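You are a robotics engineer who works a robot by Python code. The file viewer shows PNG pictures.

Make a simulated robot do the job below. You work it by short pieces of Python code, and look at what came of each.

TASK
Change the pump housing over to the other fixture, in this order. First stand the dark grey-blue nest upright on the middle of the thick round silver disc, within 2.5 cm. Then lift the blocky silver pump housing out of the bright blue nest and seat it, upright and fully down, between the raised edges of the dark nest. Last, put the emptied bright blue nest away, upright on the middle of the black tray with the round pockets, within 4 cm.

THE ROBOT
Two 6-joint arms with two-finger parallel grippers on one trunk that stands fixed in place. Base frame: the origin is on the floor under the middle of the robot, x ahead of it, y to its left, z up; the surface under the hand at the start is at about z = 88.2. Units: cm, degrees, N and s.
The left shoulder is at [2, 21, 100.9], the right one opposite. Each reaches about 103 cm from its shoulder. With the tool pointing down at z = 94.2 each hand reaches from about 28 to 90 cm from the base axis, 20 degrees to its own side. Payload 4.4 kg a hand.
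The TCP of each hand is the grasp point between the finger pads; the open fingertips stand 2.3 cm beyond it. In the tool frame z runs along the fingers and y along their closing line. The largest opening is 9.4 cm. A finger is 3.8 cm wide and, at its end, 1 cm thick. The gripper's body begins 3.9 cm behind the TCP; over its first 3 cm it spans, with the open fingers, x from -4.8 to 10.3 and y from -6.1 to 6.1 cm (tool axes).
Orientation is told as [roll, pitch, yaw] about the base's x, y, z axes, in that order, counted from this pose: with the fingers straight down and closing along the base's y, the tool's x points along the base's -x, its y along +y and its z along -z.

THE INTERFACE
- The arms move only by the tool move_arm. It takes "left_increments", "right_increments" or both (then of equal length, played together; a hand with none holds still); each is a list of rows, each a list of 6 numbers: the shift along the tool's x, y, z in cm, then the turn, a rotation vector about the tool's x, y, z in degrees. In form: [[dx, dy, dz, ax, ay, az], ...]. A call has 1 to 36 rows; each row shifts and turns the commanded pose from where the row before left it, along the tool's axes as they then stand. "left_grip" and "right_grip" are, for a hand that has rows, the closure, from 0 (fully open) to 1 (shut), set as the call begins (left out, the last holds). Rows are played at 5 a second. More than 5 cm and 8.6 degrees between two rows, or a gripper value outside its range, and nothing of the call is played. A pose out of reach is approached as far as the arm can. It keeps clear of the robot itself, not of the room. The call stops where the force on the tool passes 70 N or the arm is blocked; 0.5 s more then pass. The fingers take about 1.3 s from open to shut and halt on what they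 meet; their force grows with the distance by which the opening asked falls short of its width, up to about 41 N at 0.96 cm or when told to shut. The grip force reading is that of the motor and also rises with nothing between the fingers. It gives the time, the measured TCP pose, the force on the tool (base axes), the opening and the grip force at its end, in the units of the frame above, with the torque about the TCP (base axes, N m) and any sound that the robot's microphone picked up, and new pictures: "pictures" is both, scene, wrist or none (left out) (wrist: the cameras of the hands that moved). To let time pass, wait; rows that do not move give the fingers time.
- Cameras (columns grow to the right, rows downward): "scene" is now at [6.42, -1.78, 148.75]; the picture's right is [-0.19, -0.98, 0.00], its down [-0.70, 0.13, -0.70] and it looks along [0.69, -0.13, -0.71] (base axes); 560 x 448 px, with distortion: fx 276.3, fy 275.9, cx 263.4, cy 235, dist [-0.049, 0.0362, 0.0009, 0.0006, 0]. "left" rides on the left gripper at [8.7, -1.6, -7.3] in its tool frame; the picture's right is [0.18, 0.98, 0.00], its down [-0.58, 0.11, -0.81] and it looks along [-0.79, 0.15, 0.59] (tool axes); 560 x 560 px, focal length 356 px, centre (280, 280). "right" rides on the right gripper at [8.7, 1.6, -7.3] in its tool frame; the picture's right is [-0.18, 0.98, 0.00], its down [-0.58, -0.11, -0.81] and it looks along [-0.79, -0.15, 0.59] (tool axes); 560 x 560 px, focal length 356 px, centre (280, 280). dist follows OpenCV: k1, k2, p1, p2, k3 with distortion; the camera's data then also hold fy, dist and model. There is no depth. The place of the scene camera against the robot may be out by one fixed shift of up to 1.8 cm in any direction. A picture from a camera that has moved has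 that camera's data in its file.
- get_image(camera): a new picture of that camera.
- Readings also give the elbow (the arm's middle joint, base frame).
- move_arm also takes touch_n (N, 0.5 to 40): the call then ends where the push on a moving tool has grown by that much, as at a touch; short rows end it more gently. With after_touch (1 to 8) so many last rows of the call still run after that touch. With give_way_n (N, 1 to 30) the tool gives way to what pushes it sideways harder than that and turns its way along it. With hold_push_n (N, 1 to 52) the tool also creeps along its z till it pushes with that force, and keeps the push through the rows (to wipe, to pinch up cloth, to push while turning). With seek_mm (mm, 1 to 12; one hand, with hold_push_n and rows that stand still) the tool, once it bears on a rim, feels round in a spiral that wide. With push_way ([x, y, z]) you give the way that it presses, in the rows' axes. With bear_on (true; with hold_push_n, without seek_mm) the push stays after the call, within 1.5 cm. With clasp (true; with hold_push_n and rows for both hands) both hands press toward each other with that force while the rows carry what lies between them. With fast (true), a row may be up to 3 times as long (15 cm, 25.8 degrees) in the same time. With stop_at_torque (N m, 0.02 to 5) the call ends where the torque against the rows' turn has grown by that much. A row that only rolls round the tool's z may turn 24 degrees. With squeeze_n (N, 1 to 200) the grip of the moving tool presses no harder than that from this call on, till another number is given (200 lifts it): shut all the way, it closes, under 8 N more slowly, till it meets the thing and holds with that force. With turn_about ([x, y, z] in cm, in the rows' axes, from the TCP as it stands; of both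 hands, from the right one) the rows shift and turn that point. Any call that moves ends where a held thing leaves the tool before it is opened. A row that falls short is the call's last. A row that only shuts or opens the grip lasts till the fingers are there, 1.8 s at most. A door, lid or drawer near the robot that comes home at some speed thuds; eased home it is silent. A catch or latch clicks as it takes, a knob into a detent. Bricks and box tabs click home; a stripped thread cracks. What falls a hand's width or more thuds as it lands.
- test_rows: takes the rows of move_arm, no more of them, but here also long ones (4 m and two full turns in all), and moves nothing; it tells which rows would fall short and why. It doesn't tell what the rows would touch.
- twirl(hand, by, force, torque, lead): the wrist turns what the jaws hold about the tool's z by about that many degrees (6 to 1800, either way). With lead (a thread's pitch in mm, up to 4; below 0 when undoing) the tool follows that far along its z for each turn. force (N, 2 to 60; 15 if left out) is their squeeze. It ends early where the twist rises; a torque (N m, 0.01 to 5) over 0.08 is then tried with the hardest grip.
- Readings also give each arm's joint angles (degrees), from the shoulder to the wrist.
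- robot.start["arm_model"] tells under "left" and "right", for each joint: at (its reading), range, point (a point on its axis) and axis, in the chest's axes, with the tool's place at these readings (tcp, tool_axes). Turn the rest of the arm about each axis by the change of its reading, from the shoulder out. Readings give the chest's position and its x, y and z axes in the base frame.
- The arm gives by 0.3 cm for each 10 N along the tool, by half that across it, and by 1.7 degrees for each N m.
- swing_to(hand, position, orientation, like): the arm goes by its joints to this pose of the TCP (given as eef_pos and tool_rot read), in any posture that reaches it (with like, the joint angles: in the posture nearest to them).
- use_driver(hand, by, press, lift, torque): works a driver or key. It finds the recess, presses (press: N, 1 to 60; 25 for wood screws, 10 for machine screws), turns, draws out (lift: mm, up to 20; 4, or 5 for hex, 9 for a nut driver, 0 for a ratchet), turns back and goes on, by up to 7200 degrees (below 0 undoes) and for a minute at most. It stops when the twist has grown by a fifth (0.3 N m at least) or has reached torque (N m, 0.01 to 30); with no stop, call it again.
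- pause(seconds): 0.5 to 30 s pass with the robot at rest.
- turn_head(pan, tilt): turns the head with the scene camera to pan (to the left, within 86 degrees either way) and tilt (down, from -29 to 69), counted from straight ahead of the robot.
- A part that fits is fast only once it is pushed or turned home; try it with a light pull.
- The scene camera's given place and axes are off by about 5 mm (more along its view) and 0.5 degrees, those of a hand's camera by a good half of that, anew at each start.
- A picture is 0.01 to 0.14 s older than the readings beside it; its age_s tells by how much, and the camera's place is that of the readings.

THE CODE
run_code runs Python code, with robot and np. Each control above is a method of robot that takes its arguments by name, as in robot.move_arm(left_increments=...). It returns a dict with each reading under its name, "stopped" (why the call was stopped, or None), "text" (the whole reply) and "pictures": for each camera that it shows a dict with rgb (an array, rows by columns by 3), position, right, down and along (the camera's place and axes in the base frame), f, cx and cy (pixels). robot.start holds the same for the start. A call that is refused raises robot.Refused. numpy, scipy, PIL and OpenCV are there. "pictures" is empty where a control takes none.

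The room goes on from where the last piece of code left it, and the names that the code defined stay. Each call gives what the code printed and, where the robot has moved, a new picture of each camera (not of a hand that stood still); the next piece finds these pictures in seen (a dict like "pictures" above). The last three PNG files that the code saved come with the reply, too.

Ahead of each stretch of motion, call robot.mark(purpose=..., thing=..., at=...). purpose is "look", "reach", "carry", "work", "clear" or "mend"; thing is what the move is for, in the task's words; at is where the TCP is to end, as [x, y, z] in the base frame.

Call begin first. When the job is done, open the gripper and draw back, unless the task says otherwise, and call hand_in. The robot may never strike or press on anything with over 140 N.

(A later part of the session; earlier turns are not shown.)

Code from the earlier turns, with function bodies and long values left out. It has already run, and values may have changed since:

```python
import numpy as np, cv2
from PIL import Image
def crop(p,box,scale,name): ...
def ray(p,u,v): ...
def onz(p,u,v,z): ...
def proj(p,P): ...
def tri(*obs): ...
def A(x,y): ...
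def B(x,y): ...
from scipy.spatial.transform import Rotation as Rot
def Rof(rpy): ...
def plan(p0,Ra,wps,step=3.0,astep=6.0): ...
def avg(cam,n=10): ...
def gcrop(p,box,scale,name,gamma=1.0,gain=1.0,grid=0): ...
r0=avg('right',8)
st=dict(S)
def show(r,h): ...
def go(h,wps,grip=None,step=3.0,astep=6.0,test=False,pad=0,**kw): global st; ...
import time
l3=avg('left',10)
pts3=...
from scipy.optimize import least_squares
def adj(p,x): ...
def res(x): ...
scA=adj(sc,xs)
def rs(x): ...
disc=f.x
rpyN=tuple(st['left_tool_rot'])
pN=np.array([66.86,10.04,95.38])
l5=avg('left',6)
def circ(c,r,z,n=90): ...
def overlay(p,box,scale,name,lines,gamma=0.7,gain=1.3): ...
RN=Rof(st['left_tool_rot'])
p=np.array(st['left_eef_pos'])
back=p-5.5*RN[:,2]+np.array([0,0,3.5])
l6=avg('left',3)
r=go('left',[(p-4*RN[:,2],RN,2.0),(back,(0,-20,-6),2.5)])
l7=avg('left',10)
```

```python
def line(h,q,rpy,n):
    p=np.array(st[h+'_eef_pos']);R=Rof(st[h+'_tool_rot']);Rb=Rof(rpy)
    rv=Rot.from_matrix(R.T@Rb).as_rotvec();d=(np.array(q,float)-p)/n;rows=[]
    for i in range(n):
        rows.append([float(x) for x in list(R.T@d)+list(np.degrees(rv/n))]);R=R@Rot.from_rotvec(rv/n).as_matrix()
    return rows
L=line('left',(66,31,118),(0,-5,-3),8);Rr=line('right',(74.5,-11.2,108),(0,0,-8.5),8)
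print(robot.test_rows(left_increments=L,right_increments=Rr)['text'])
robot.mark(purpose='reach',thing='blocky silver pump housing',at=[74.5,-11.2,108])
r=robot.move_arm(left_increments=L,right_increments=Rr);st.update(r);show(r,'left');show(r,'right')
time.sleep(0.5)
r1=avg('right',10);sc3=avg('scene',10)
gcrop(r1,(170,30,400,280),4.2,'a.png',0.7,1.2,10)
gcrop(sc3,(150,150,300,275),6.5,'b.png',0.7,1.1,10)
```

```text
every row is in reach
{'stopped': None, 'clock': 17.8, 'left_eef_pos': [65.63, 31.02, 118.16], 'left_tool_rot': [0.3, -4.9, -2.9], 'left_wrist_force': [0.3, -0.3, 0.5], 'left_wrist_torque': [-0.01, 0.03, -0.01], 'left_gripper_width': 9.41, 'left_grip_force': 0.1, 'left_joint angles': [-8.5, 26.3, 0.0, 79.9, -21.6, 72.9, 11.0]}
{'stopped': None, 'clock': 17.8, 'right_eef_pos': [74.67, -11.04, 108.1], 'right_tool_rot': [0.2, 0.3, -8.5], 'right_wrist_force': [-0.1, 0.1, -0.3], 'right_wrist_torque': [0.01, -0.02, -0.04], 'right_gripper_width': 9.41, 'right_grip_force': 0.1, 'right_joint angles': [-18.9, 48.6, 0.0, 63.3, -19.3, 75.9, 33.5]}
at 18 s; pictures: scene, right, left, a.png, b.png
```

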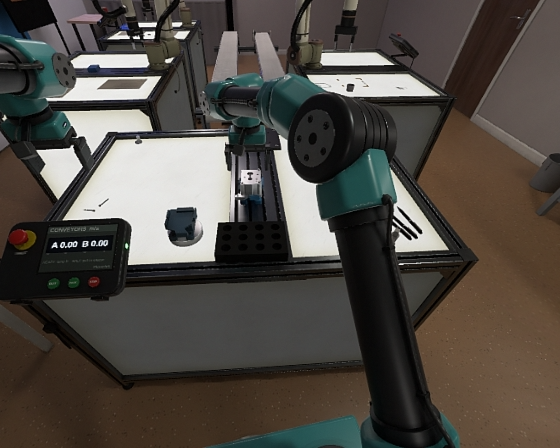

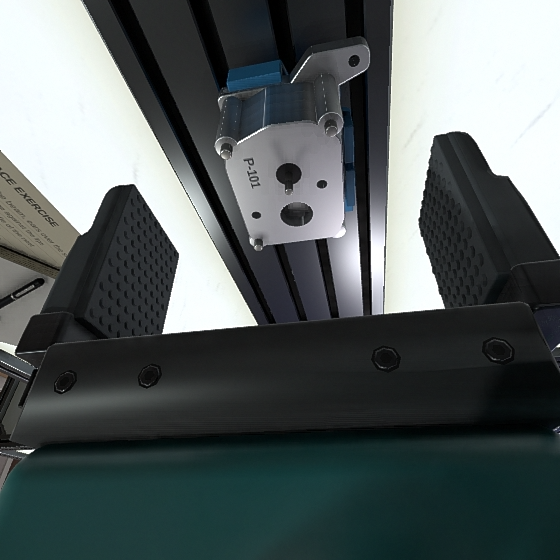

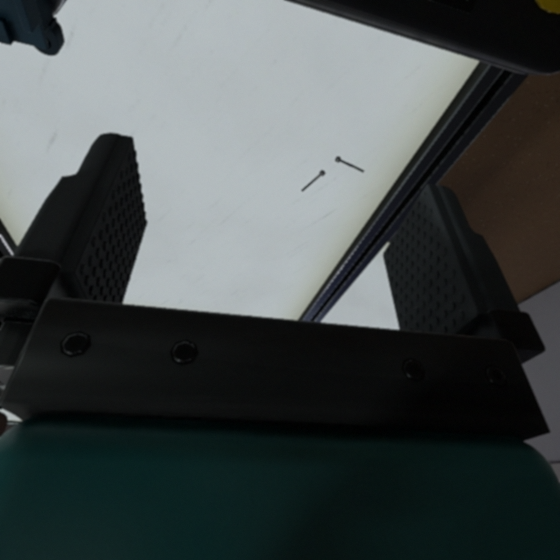

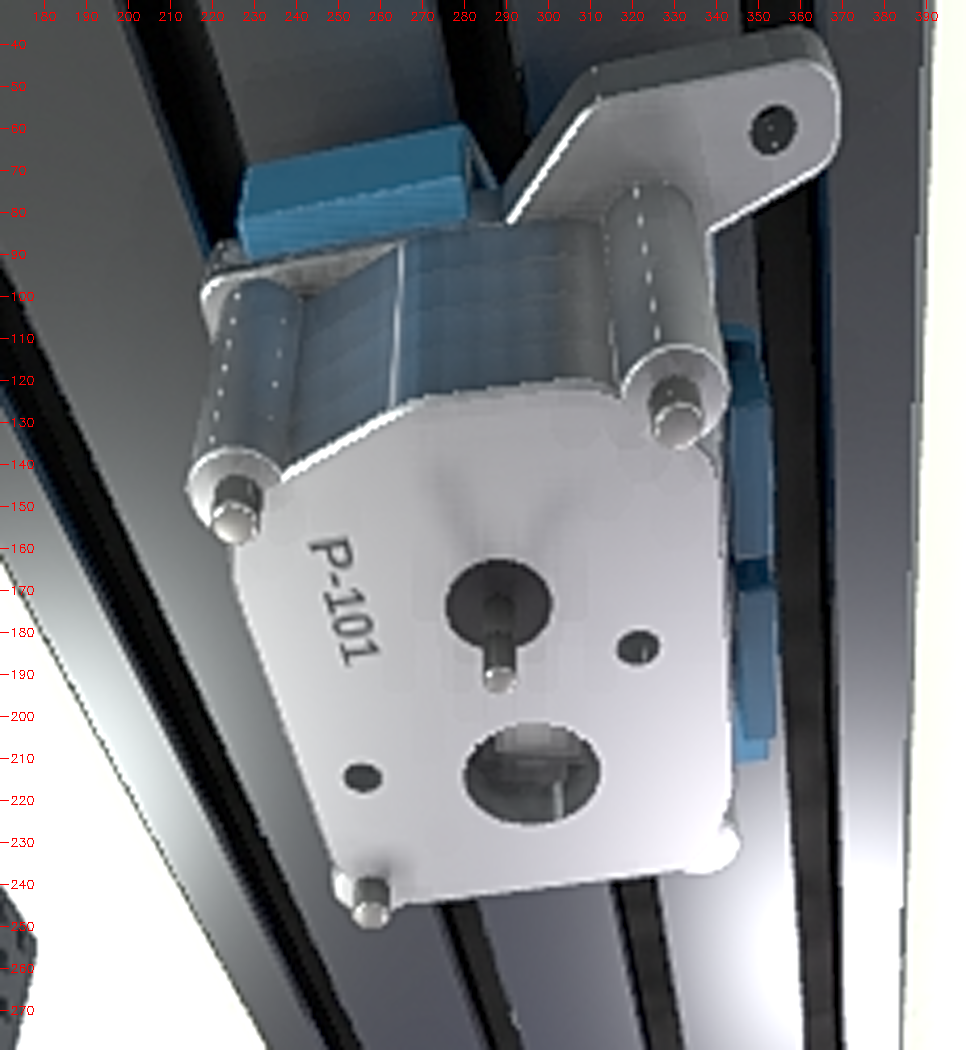

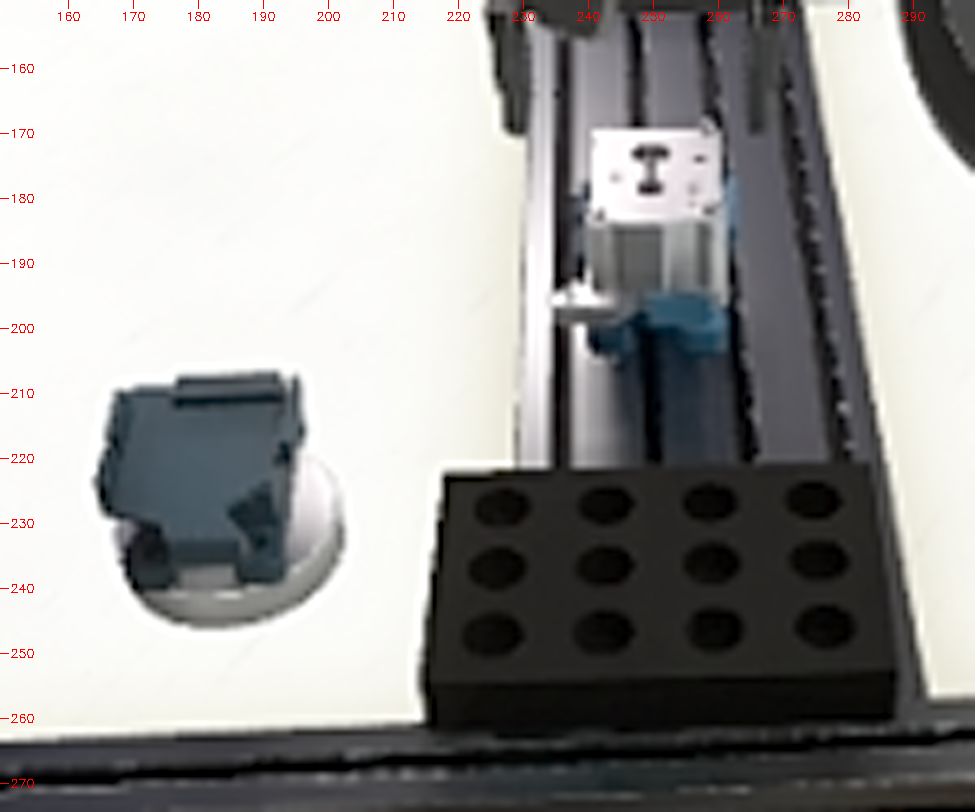

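```python
H={'big':((393.5,175.6),(296.2,213.6)),'shafthole':((401,149.2),(288.2,173.2)),'smallL':((416.3,157.8),(321.2,183.6)),'smallR':((369.6,173.1),(255.7,214.6)),'earhole':((445.3,89.3),(353.3,60.2)),
'shafttip':((403.8,158),(288.3,190.8)),'pinNR':((375.3,132),(225,153.8)),'pinNL':((436.6,127),(330.8,131)),'pinFR':((362.5,193.5),(258,247.3)),
'nw_TLi':((402.5,95.5),(280.7,81)),'nw_TRi':((368.5,95.5),(228.5,90.3)),'nw_TLo':((402,89.3),(280,71.2)),'nw_TRo':((366.7,89.5),(226.2,80.5)),'nw_BLo':((399,81.5),(279.3,59.3)),'nw_BRo':((367.3,82),(227.7,69.5)),'earcorner':((424,81),(312,52.7))}
H3={}
for k,(a,b) in H.items():
    X,e=tri((r0,*a),(r1,*b));H3[k]=X;print(k,X,e)
zt=np.mean([H3[k][2] for k in('big','shafthole','smallL','smallR')]);print(zt)
for k,uv in dict(Redge1=(225.7,168),Redge2=(248.5,236),Ledge1=(341.3,150),Ledge2=(342.8,220),far1=(265,244.3),far2=(330,237),near1=(272,123.5),near2=(311,120.7)).items(): print(k,onz(r1,*uv,zt))
zw=H3['nw_TLi'][2]
for k,uv in dict(Lnear_o=(353,125),Lnear_i=(343.5,126),Lgap1=(353.3,162),Lgap2=(354,169.5),Lfar_o=(353.8,205),Lfar_i=(346.5,205.7)).items(): print(k,onz(r1,*uv,zw))
for k,uv in dict(Rnear_o=(346.5,149.5),Rfar_o=(341,184.5),Rfar_i=(346,184.7)).items(): print(k,onz(r0,*uv,zw))
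# dark nest
pts7=dict(farTL=(293.5,173.3),farTR=(215.7,161.3),farTinL=(299.7,158.5),farTinR=(216.3,145.8),Lfar_o=(338.8,174.3),Lfar_i=(331,173),Lnear_o=(387.7,89),Lnear_i=(376.7,87),Rnear_o=(195.2,95.7),Rnear_i=(205,97),Rfar_o=(199.2,155.3),Rfar_i=(205.8,156))
sh=np.array([-26.18,0.34,2.38]);l3s=dict(l3);l3s['position']=l3['position']+sh
for k,v in pts7.items(): print(k,tri((l3s,*pts3[k]),(l7,*v)),onz(l7,*v,95.73))
l8=avg('left',6)
gcrop(l8,(0,0,100,80),9,'a.png',0.6,2,10)
gcrop(l6,(140,80,450,310),3.3,'b.png',0.55,2.5,10)
```

```text
big [ 80.72 -12.22  99.2 ] [0.09, 0.09]
shafthole [ 77.78 -11.75  99.22] [0.07, 0.07]
smallL [ 79.02 -10.24  99.2 ] [0.09, 0.09]
smallR [ 79.97 -14.56  99.22] [0.09, 0.09]
earhole [75.19 -7.23 94.97] [0.09, 0.09]
shafttip [ 77.76 -11.77 100.64] [0.1, 0.1]
pinNR [ 75.25 -14.23  99.75] [0.08, 0.08]
pinNL [75.87 -9.01 99.58] [0.1, 0.1]
pinFR [ 82.08 -15.29  99.77] [0.18, 0.18]
nw_TLi [ 74.81 -11.13  95.35] [0.05, 0.05]
nw_TRi [ 74.51 -14.13  94.84] [0.07, 0.07]
nw_TLo [ 74.56 -11.08  94.74] [0.06, 0.06]
nw_TRo [ 74.25 -14.21  94.19] [0.06, 0.06]
nw_BLo [ 74.5  -11.1   93.37] [0.07, 0.07]
nw_BRo [ 73.98 -14.06  93.43] [0.09, 0.09]
earcorner [74.21 -9.19 94.73] [0.11, 0.11]
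99.20894439504652
Redge1 [ 76.46 -14.82  99.21]
Redge2 [ 81.68 -15.74  99.21]
Ledge1 [77.41 -8.76 99.21]
Ledge2 [82.29 -9.64 99.21]
far1 [ 82.79 -15.01  99.21]
far2 [ 83.53 -10.73  99.21]
near1 [ 74.91 -11.61  99.21]
near2 [75.39 -9.81 99.21]
Lnear_o [78.64 -7.9  95.35]
Lnear_i [78.52 -8.45 95.35]
Lgap1 [81.2  -8.32 95.35]
Lgap2 [81.8  -8.38 95.35]
Lfar_o [84.88 -8.92 95.35]
Lfar_i [84.77 -9.44 95.35]
Rnear_o [ 79.47 -16.39  95.35]
Rfar_o [ 83.94 -17.18  95.35]
Rfar_i [ 84.07 -16.62  95.35]
farTL (array([73.12, 11.1 , 95.05]), [0.05, 0.05]) [72.07 10.98 95.73]
farTR (array([72.67,  6.28, 95.04]), [0.05, 0.05]) [71.62  6.43 95.73]
farTinL (array([71.58, 11.3 , 95.03]), [0.05, 0.05]) [70.58 11.16 95.73]
farTinR (array([71.27,  6.46, 94.97]), [0.06, 0.06]) [70.2   6.6  95.73]
Lfar_o (array([71.5 , 13.63, 95.88]), [0.06, 0.06]) [71.72 13.62 95.73]
Lfar_i (array([71.48, 13.17, 95.86]), [0.07, 0.07]) [71.67 13.14 95.73]
Lnear_o (array([65.41, 14.32, 95.61]), [0.07, 0.07]) [65.31 14.2  95.73]
Lnear_i (array([65.39, 13.83, 95.59]), [0.07, 0.07]) [65.27 13.72 95.73]
Rnear_o (array([67.3 ,  5.93, 95.3 ]), [0.06, 0.06]) [66.8   6.01 95.73]
Rnear_i (array([67.29,  6.36, 95.31]), [0.03, 0.03]) [66.81  6.44 95.73]
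Rfar_o (array([71.78,  5.45, 95.35]), [0.04, 0.04]) [71.2   5.55 95.73]
Rfar_i (array([71.81,  5.82, 95.33]), [0.04, 0.04]) [71.21  5.91 95.73]
at 18 s; pictures: a.png, b.png
```

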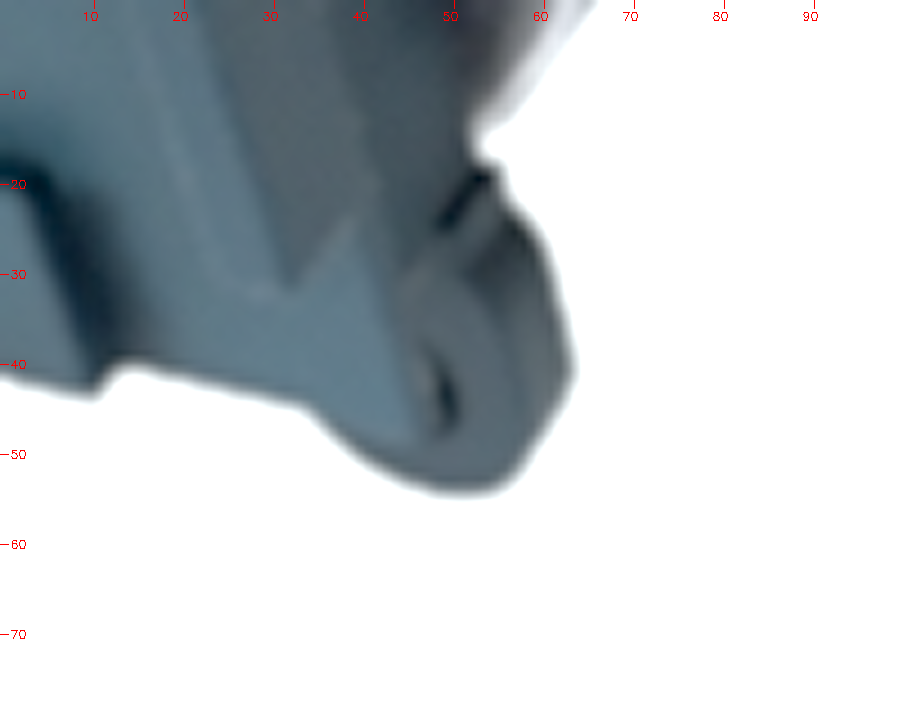

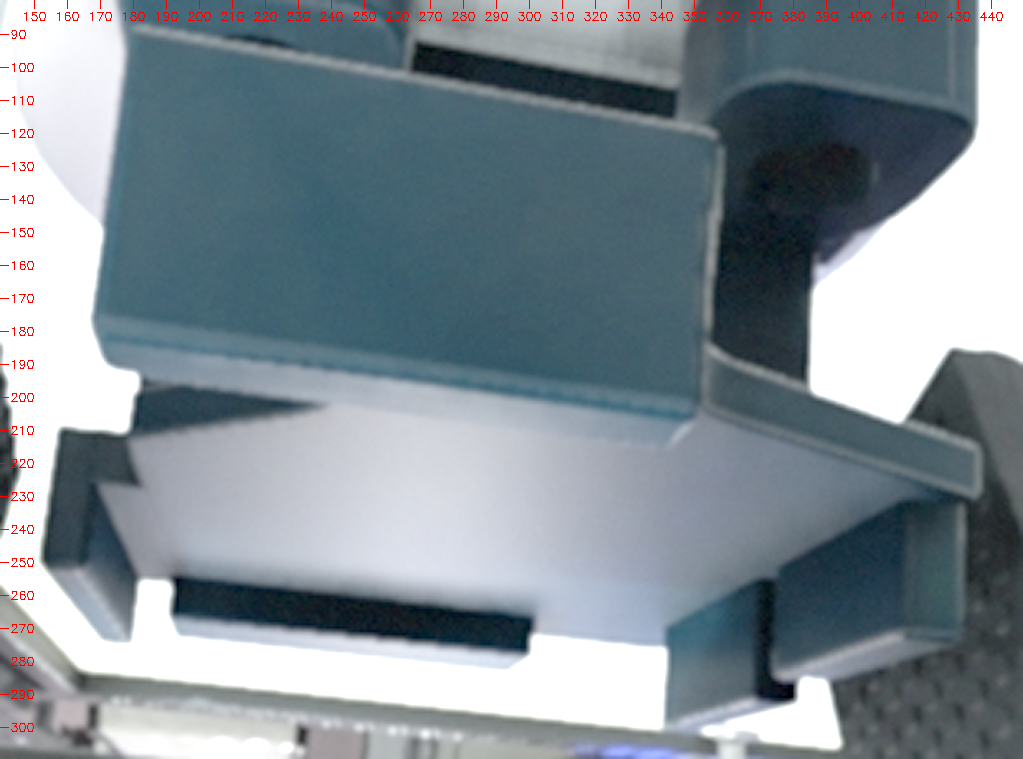

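```python
pts6=dict(farTinL=(300.5,276.5),farTinR=(192.7,266),farTL=(296,282),farTR=(193.5,271.5),Rnear_o=(153,249.5),Rnear_i=(164,251),Rfar_o=(172,273),Rfar_i=(178.5,273.5),Lnear_o=(431,272.5),Lnear_i=(413.5,270.5),nearTL_o=(350,205.5),nearTR_o=(168,177),nearTL_i=(343,214),nearTR_i=(172,189),Lfar_i=(342,300),
 farBL=(301,266.5),farBR=(193,254.5),RnearB=(169.5,226),LnearB=(414,231.5),nearBL_o=(357,120),nearBR_o=(180,88))
pts3.update(farBL=(294,185),farBR=(205,172.8),RnearB=(188,130),LnearB=(374,122),nearTR_o=(200,31),nearBL_o=(317.5,4))
pts7.update(farBL=(300,150.3),farBR=(216.5,136.5),RnearB=(206.5,82.5),LnearB=(376.5,64))
D3={}
for k in pts6:
    ob=[(l6,*pts6[k])]
    if k in pts3: ob.append((l3s,*pts3[k]))
    if k in pts7: ob.append((l7,*pts7[k]))
    if len(ob)>1:
        X,e=tri(*ob);D3[k]=X;print(k,X,e)
def loc(P,o,yaw):
    return Rot.from_euler('z',-yaw,degrees=True).apply(np.array(P)-o)
print('local')
o=D3['nearTL_o']
for k,v in D3.items(): print(k,loc(v,o,-5.9))
gcrop(r1,(205,45,305,115),10,'a.png',0.7,1.3,10)
gcrop(r1,(320,90,380,245),6.5,'b.png',0.7,1.3,10)
gcrop(r0,(332,72,412,200),8,'c.png',0.7,1.3,10)
```

```text
farTinL [71.23 11.24 95.25] [0.08, 0.1, 0.03]
farTinR [70.69  6.54 95.32] [0.09, 0.14, 0.05]
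farTL [72.69 11.1  95.29] [0.04, 0.07, 0.08]
farTR [72.18  6.33 95.32] [0.11, 0.12, 0.03]
Rnear_o [66.87  6.01 95.62] [0.1, 0.13, 0.04]
Rnear_i [66.84  6.41 95.64] [0.14, 0.13, 0.06]
Rfar_o [71.31  5.54 95.62] [0.08, 0.11, 0.04]
Rfar_i [71.3   5.88 95.61] [0.13, 0.13, 0.04]
Lnear_o [65.07 14.19 95.91] [0.04, 0.1, 0.08]
Lnear_i [65.06 13.71 95.89] [0.05, 0.11, 0.07]
nearTL_o [61.04 10.92 95.83] [0.1, 0.1]
nearTR_o [60.53  8.12 95.95] [0.13, 0.13]
nearTL_i [61.47 10.91 95.83] [0.1, 0.1]
nearTR_i [60.95  8.07 95.96] [0.12, 0.12]
Lfar_i [70.94 13.07 96.17] [0.05, 0.12, 0.07]
farBL [71.05 11.22 94.81] [0.09, 0.12, 0.04]
farBR [70.52  6.52 94.86] [0.09, 0.14, 0.05]
RnearB [66.92  6.4  94.76] [0.1, 0.13, 0.05]
LnearB [65.01 13.69 94.79] [0.04, 0.09, 0.05]
nearBL_o [61.26 10.98 94.12] [0.07, 0.07]
local
farTinL [10.1   1.36 -0.58]
farTinR [10.05 -3.37 -0.51]
farTL [11.57  1.37 -0.54]
farTR [11.55 -3.43 -0.51]
Rnear_o [ 6.3  -4.29 -0.21]
Rnear_i [ 6.23 -3.9  -0.19]
Rfar_o [10.76 -4.3  -0.21]
Rfar_i [10.72 -3.97 -0.21]
Lnear_o [3.67 3.66 0.08]
Lnear_i [3.71 3.18 0.06]
nearTL_o [0. 0. 0.]
nearTR_o [-0.22 -2.84  0.13]
nearTL_i [ 0.43  0.03 -0.  ]
nearTR_i [ 0.2  -2.85  0.13]
Lfar_i [9.62 3.15 0.34]
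farBL [ 9.92  1.32 -1.01]
farBR [ 9.88 -3.4  -0.97]
RnearB [ 6.31 -3.9  -1.06]
LnearB [ 3.67  3.16 -1.04]
nearBL_o [ 0.21  0.08 -1.71]
at 18 s; pictures: a.png, b.png, c.png
```

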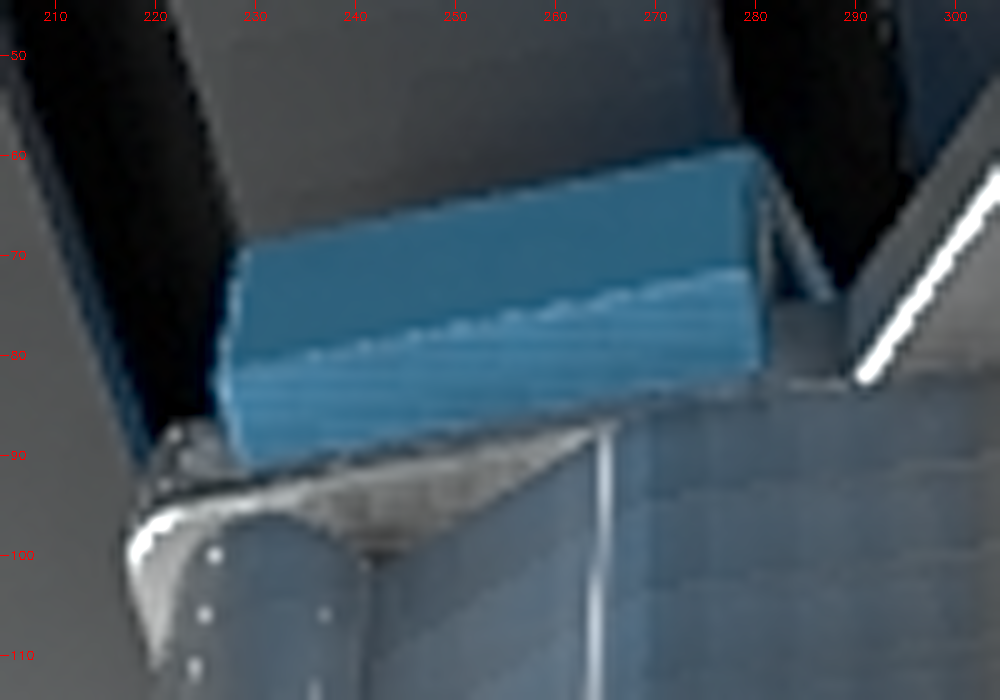

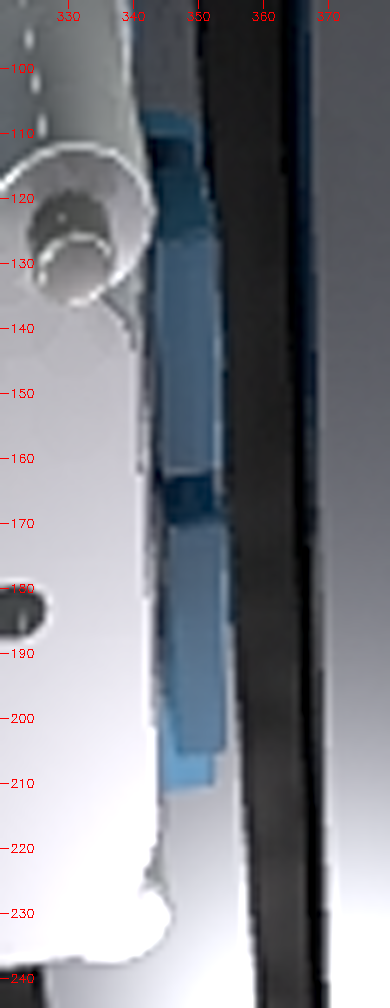

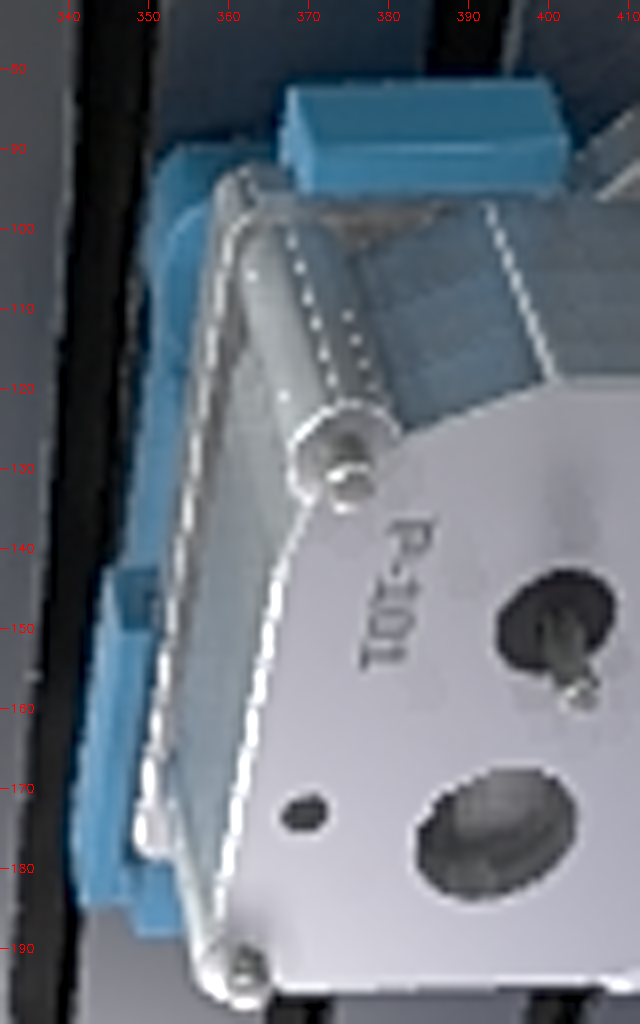

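```python
rpyH=(0,0,-10);gH=np.array([79.15,-12.19,98.1])
go('right',[(gH+[0,0,5],rpyH),(gH,rpyH)],test=True)
robot.mark(purpose='reach',thing='blocky silver pump housing',at=[float(x) for x in gH])
r=go('right',[(gH+[-1.2,0.25,6.8],rpyH,2.5),(gH+[0,0,4.5],rpyH,1.5)])
time.sleep(0.4)
r2=avg('right',8)
for k in ('big','shafthole','smallL','smallR','earhole'): print(k,proj(r2,H3[k]))
gcrop(r2,(150,0,430,260),3.8,'a.png',0.7,1.2,10)
```

```text
5 every row is in reach
{'stopped': None, 'clock': 18.9, 'right_eef_pos': [79.04, -12.36, 102.65], 'right_tool_rot': [0.1, -0.2, -10.1], 'right_wrist_force': [0.2, 0.5, 0.4], 'right_wrist_torque': [-0.02, 0.01, -0.01], 'right_gripper_width': 9.41, 'right_grip_force': 0.1, 'right_joint angles': [-15.7, 56.3, 0.0, 54.7, -19.9, 75.3, 32.0]}
big [[298.27 219.33]]
shafthole [[284.28 158.81]]
smallL [[335.29 173.46]]
smallR [[239.27 222.04]]
earhole [[385.01 -26.15]]
at 19 s; pictures: scene, right, a.png
```

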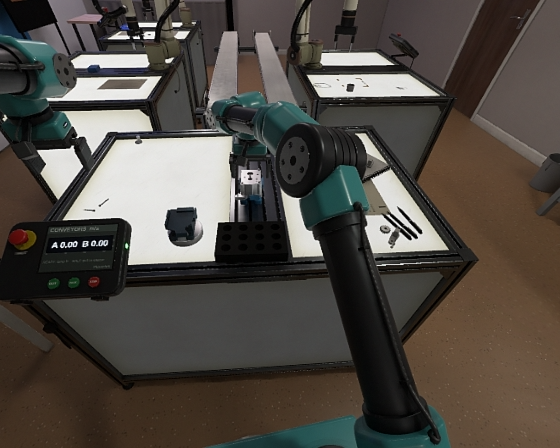

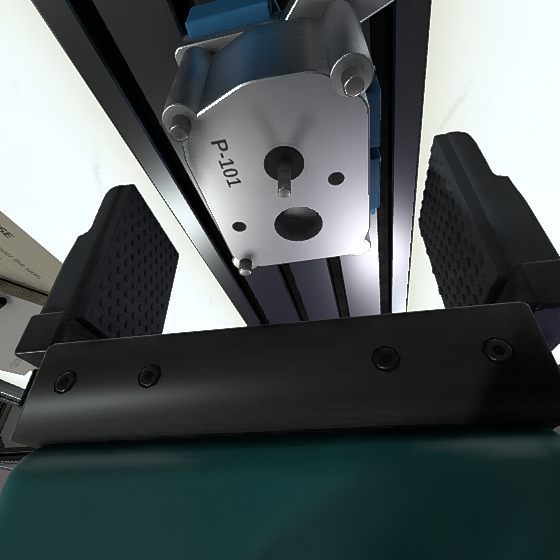

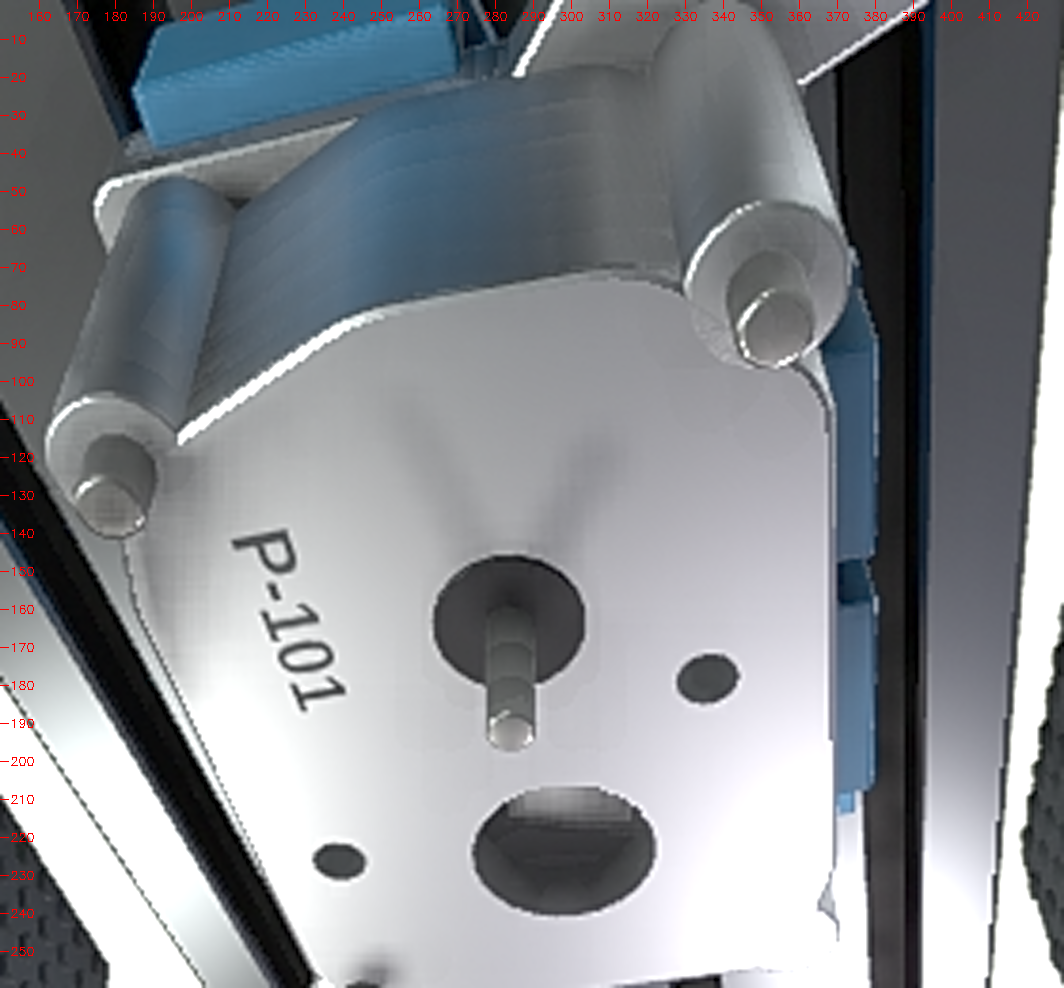

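```python
H2={'big':(298.2,223.4),'shafthole':(283.6,163.5),'smallL':(336,178.2),'smallR':(239,226.3),'shafttip':(284.2,191.7),'nw_TLi':(270,17.5),'nw_TRi':(190,38.3),'nw_TRo':(184.8,23.5)}
for k,c in H2.items():
    print(k,tri((r0,*H[k][0]),(r1,*H[k][1]),(r2,*c)),tri((r1,*H[k][1]),(r2,*c)))
print('Lnear_o',tri((r1,353,125),(r2,380.5,92)),'Lgap',tri((r1,353.3,162),(r2,379.5,146)),tri((r1,354,169.5),(r2,380,158)),'Lfar_o',tri((r1,353.8,205),(r2,378.5,207)))
gH=np.array([79.2,-12.19,98.2])
robot.mark(purpose='reach',thing='blocky silver pump housing',at=[float(x) for x in gH])
r=go('right',[(gH,rpyH)],step=1.2)
r3=avg('right',8)
gcrop(r3,(100,0,480,330),2.8,'a.png',0.7,1.2,20)
```

```text
big (array([ 80.68, -12.22,  99.33]), [0.14, 0.05, 0.1]) (array([ 79.11, -11.75, 101.11]), [0.0, 0.0])
shafthole (array([ 77.78, -11.77,  99.3 ]), [0.12, 0.04, 0.1]) (array([ 78.09, -11.86,  98.96]), [0.05, 0.05])
smallL (array([ 79.04, -10.24,  99.27]), [0.15, 0.04, 0.11]) (array([ 79.38, -10.28,  98.97]), [0.04, 0.04])
smallR (array([ 79.94, -14.56,  99.34]), [0.14, 0.05, 0.11]) (array([ 79.33, -14.21, 100.14]), [0.03, 0.03])
shafttip (array([ 77.77, -11.78, 100.74]), [0.17, 0.05, 0.13]) (array([ 76.56, -11.36, 102.4 ]), [0.05, 0.05])
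nw_TLi (array([ 74.84, -11.14,  95.32]), [0.07, 0.03, 0.04]) (array([ 74.88, -11.16,  95.3 ]), [0.01, 0.01])
nw_TRi (array([ 74.5 , -14.16,  94.93]), [0.09, 0.06, 0.07]) (array([ 74.45, -14.09,  95.22]), [0.04, 0.04])
nw_TRo (array([ 74.18, -14.23,  94.38]), [0.08, 0.08, 0.08]) (array([ 74.03, -14.07,  94.97]), [0.06, 0.06])
Lnear_o (array([79.46, -7.86, 94.09]), [0.05, 0.05]) Lgap (array([81.4 , -8.32, 95.12]), [0.03, 0.03]) (array([82.11, -8.38, 95.02]), [0.05, 0.05]) Lfar_o (array([84.08, -8.91, 96.25]), [0.04, 0.04])
{'stopped': None, 'clock': 20.2, 'right_eef_pos': [79.19, -12.25, 98.22], 'right_tool_rot': [0.1, -0.2, -10.1], 'right_wrist_force': [-1.1, 0.5, 0.1], 'right_wrist_torque': [-0.01, -0.01, -0.01], 'right_gripper_width': 9.41, 'right_grip_force': 0.0, 'right_joint angles': [-14.7, 57.9, 0.0, 58.0, -20.6, 70.4, 32.7]}
at 20 s; pictures: scene, right, a.png
```

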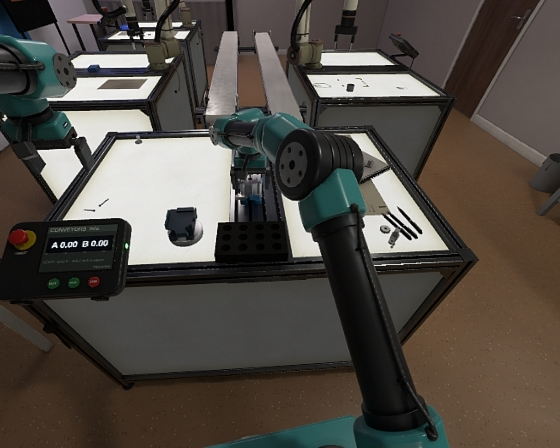

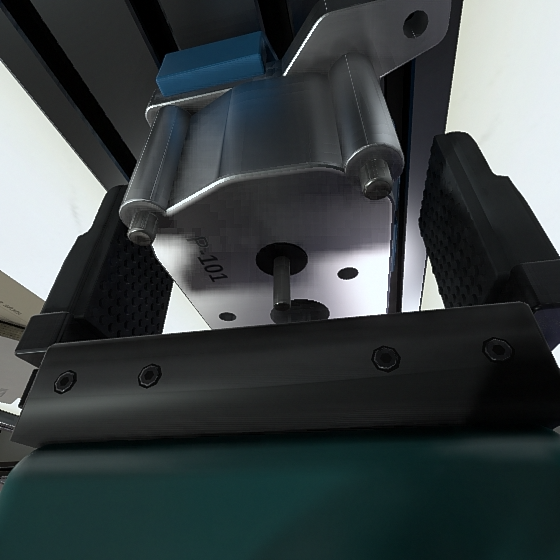

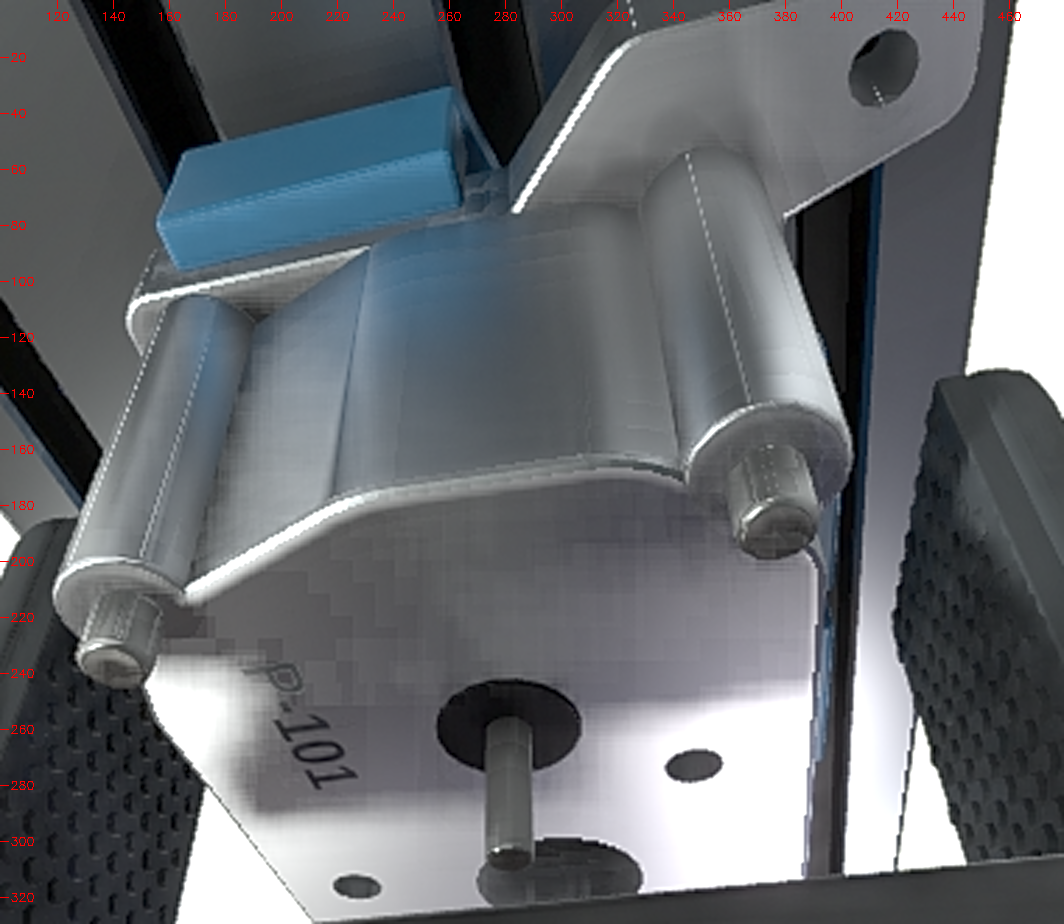

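```python
robot.mark(purpose='reach',thing='blocky silver pump housing',at=st['right_eef_pos'])
r=robot.move_arm(right_increments=[[0.]*6],right_grip=1.0,squeeze_n=38);st.update(r);show(r,'right')
r4=avg('right',8)
gcrop(r3,(135,20,305,135),6,'a.png',0.7,1.2,10)
gcrop(r4,(135,20,305,135),6,'b.png',0.7,1.2,10)
```

```text
{'stopped': None, 'clock': 21.4, 'right_eef_pos': [79.19, -12.26, 98.23], 'right_tool_rot': [-0.2, -0.2, -10.1], 'right_wrist_force': [0.3, -1.0, 0.0], 'right_wrist_torque': [0.15, 0.13, 0.02], 'right_gripper_width': 6.21, 'right_grip_force': 40.9, 'right_joint angles': [-14.7, 57.9, 0.0, 57.9, -20.8, 70.6, 32.8]}
at 21 s; pictures: scene, right, a.png, b.png
```

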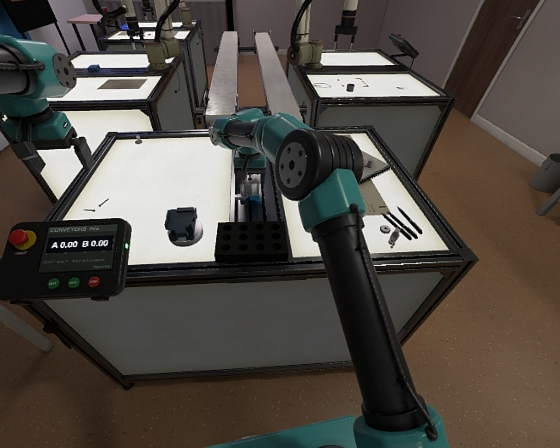

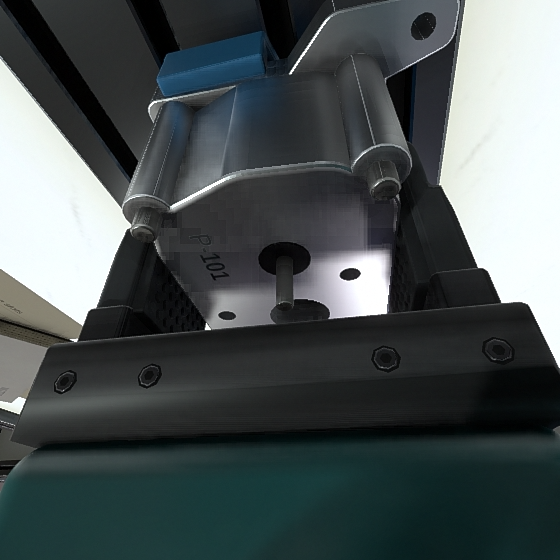

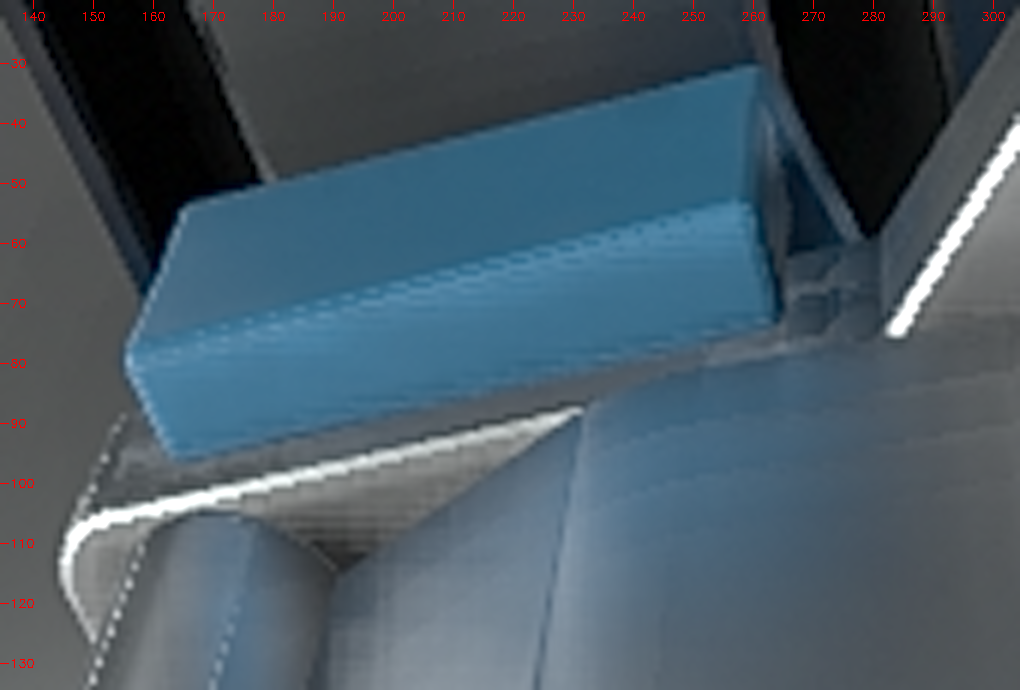

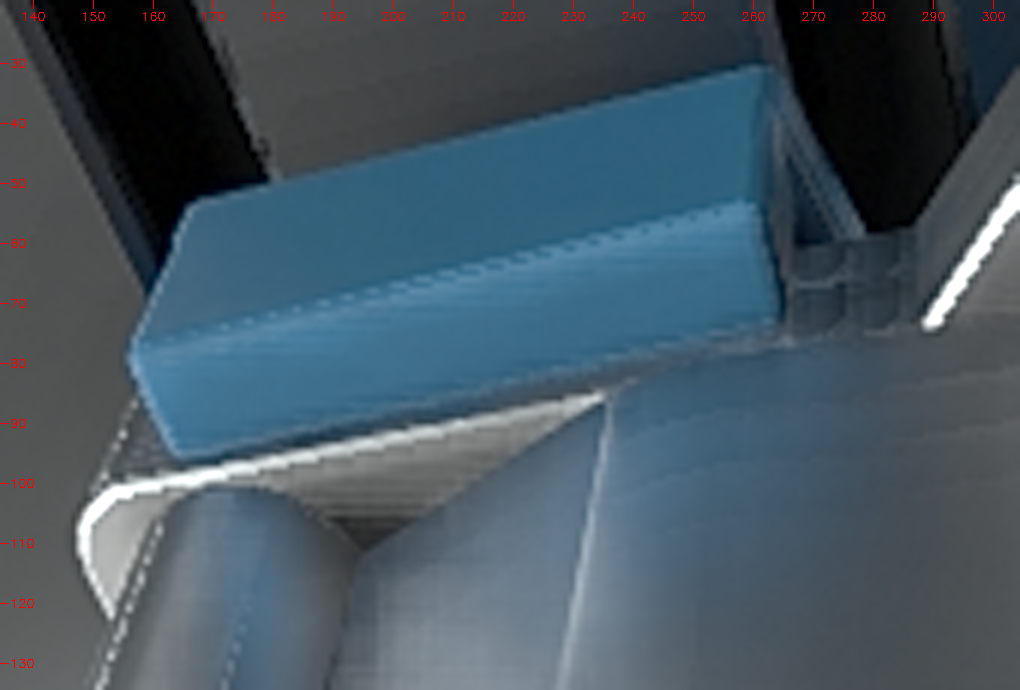

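```python
pH0=np.array(st['right_eef_pos']);rpyH=(0,-0.1,-10.1)
robot.mark(purpose='carry',thing='blocky silver pump housing',at=[float(x) for x in pH0+[0,0,4.5]])
r=go('right',[(pH0+[0,0,1.6],rpyH,0.55),(pH0+[0,0,4.5],rpyH,1.5)])
r5=avg('right',8)
gcrop(r5,(100,0,480,330),2.8,'a.png',0.7,1.2,20)
```

```text
{'stopped': None, 'clock': 22.8, 'right_eef_pos': [79.03, -12.19, 102.74], 'right_tool_rot': [-0.1, -0.2, -10.1], 'right_wrist_force': [0.0, 0.2, -7.1], 'right_wrist_torque': [-0.04, -0.02, -0.02], 'right_gripper_width': 6.21, 'right_grip_force': 41.1, 'right_joint angles': [-15.9, 56.6, 0.0, 54.2, -20.1, 75.8, 32.0]}
at 23 s; pictures: scene, right, a.png
```

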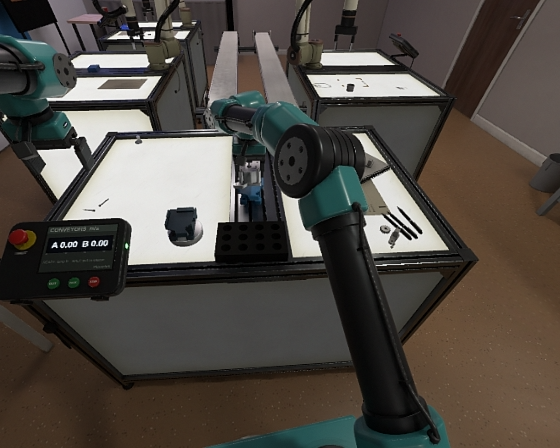

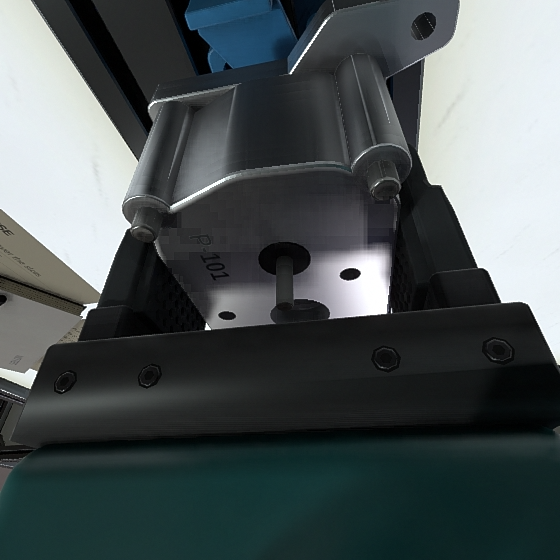

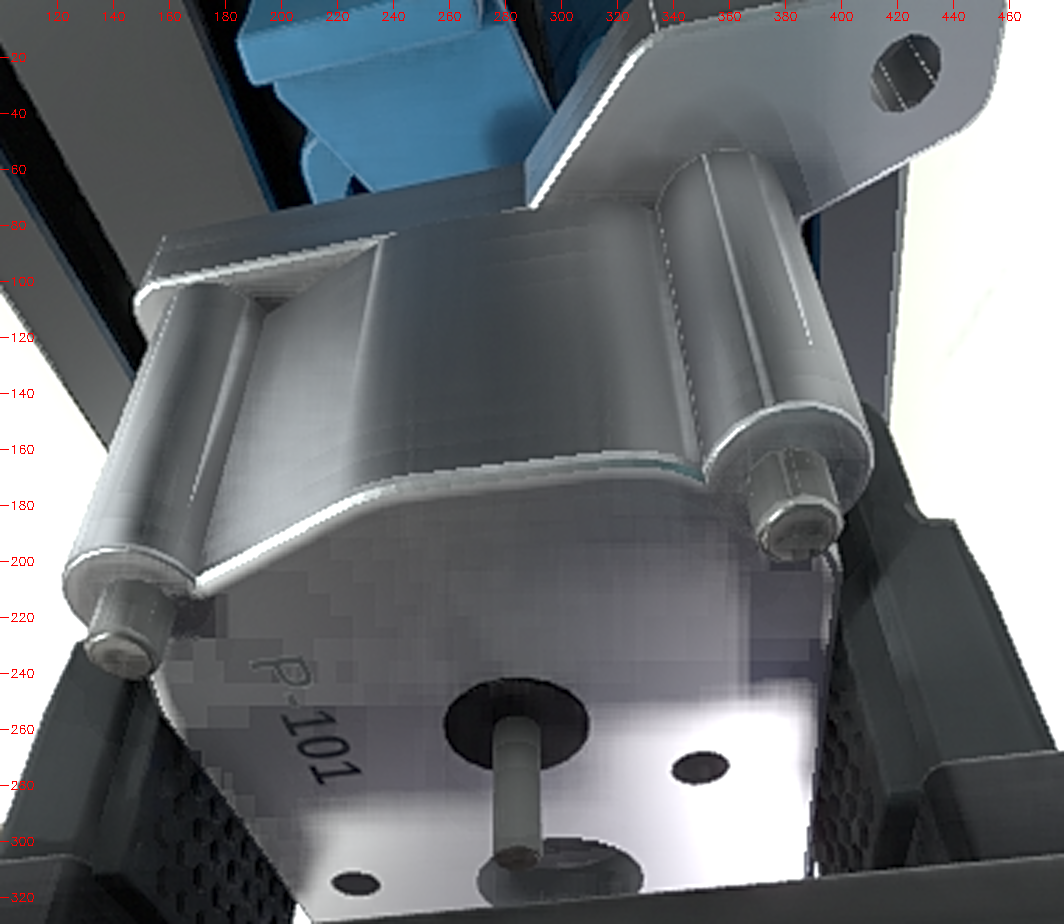

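```python
F3=dict(shafthole=(281.4,258.5),smallL=(347.3,273),smallR=(227,316),earhole=(415.3,24),pinNR=(139.5,236.5),pinNL=(376.3,188.5),shafttip=(281.5,305.5),nw_TRi=(163.5,96),nw_TLi=(264,73),nw_TRo=(155.5,79),nw_TLo=(260,52.5),nw_BRo=(165,54),nw_BLo=(261,30.5))
H2.update(pinNR=(178.7,133),pinNL=(353.2,86))
F5=dict(shafthole=(284,258),smallL=(349.6,273.8),smallR=(226.6,315),earhole=(423,25.7),pinNR=(142,233.3),pinNL=(385,189),shafttip=(284.5,305.3))
for k,c in F3.items():
    ob=[(r1,*H[k][1]),(r3,*c)]+([(r2,*H2[k])] if k in H2 else [])
    X,e=tri(*ob);H3[k]=X;print(k,X,e)
def yawline(p,a,b,z):
    d=onz(p,*b,z)-onz(p,*a,z);return np.degrees(np.arctan2(-d[0],d[1])),onz(p,*a,z),onz(p,*b,z)
print('blue wall r3',yawline(r3,F3['nw_TRi'],F3['nw_TLi'],95.2),yawline(r3,F3['nw_BRo'],F3['nw_BLo'],93.4))
print('blue wall r1',yawline(r1,H['nw_TRi'][1],H['nw_TLi'][1],95.2),yawline(r1,H['nw_BRo'][1],H['nw_BLo'][1],93.4))
print('flange r3',yawline(r3,(150,106.5),(231,88),95.1),'r4',yawline(r4,(154,101),(235,85.5),95.1))
print('flange r2',yawline(r2,(180,47.3),(244,31.5),95.1))
ks=list(F5);P=np.array([H3[k] for k in ks])
# back-project so that r3 fits exactly
P=np.array([ (lambda o,d:o+d*((X-o)@d))(*ray(r3,*F3[k])) for k,X in zip(ks,P)])
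def rs(x):
    Q=Rot.from_rotvec(np.radians(x[3:])).apply(P-pH0)+pH0+x[:3]
    return np.r_[(proj(r4,Q)-np.array([F5[k] for k in ks])).ravel(),x[3:5]*0.5,x[2]*5]
f=least_squares(rs,np.zeros(6));print('housing shift in grasp',f.x,rs(f.x))
gcrop(r5,(140,0,320,110),6,'a.png',0.7,1.2,10)
```

```text
shafthole [ 77.65 -11.72  99.58] [0.05, 0.02, 0.05]
smallL [ 78.9  -10.23  99.56] [0.05, 0.03, 0.04]
smallR [ 79.83 -14.47  99.56] [0.04, 0.01, 0.04]
earhole [75.27 -7.26 95.08] [0.03, 0.03]
pinNR [ 75.15 -14.12 100.17] [0.05, 0.01, 0.04]
pinNL [ 75.73  -9.04 100.07] [0.06, 0.05, 0.01]
shafttip [ 77.62 -11.72 101.05] [0.05, 0.02, 0.05]
nw_TRi [ 74.37 -14.    95.54] [0.07, 0.05, 0.02]
nw_TLi [ 74.79 -11.13  95.61] [0.04, 0.04, 0.01]
nw_TRo [ 73.92 -13.94  95.47] [0.1, 0.07, 0.03]
nw_TLo [ 74.27 -11.01  95.69] [0.05, 0.05]
nw_BRo [ 73.93 -13.98  93.94] [0.04, 0.04]
nw_BLo [ 74.47 -11.12  93.67] [0.04, 0.04]
blue wall r3 (np.float64(-8.602871625492108), array([ 74.54, -14.18,  95.2 ]), array([ 74.99, -11.23,  95.2 ])) (np.float64(-8.836478560602838), array([ 74.11, -14.23,  93.4 ]), array([ 74.58, -11.2 ,  93.4 ]))
blue wall r1 (np.float64(-9.491523728341415), array([ 74.44, -14.05,  95.2 ]), array([ 74.92, -11.17,  95.2 ])) (np.float64(-8.927416133575198), array([ 74.09, -14.1 ,  93.4 ]), array([ 74.56, -11.12,  93.4 ]))
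flange r3 (np.float64(-8.439665945054362), array([ 74.69, -14.79,  95.1 ]), array([ 75.07, -12.29,  95.1 ])) r4 (np.float64(-10.309768434686207), array([ 74.63, -14.54,  95.1 ]), array([ 75.07, -12.12,  95.1 ]))
flange r2 (np.float64(-8.95027793793049), array([ 74.61, -14.67,  95.1 ]), array([ 75.  , -12.23,  95.1 ]))
housing shift in grasp [-0.02  0.1   0.03 -0.15 -0.04 -1.57] [ 0.32  0.02  0.11  0.01 -0.31  0.15 -0.12 -0.21  0.14 -0.37 -0.3   0.22
  0.18  0.18 -0.08 -0.02  0.16]
at 23 s; pictures: a.png
```

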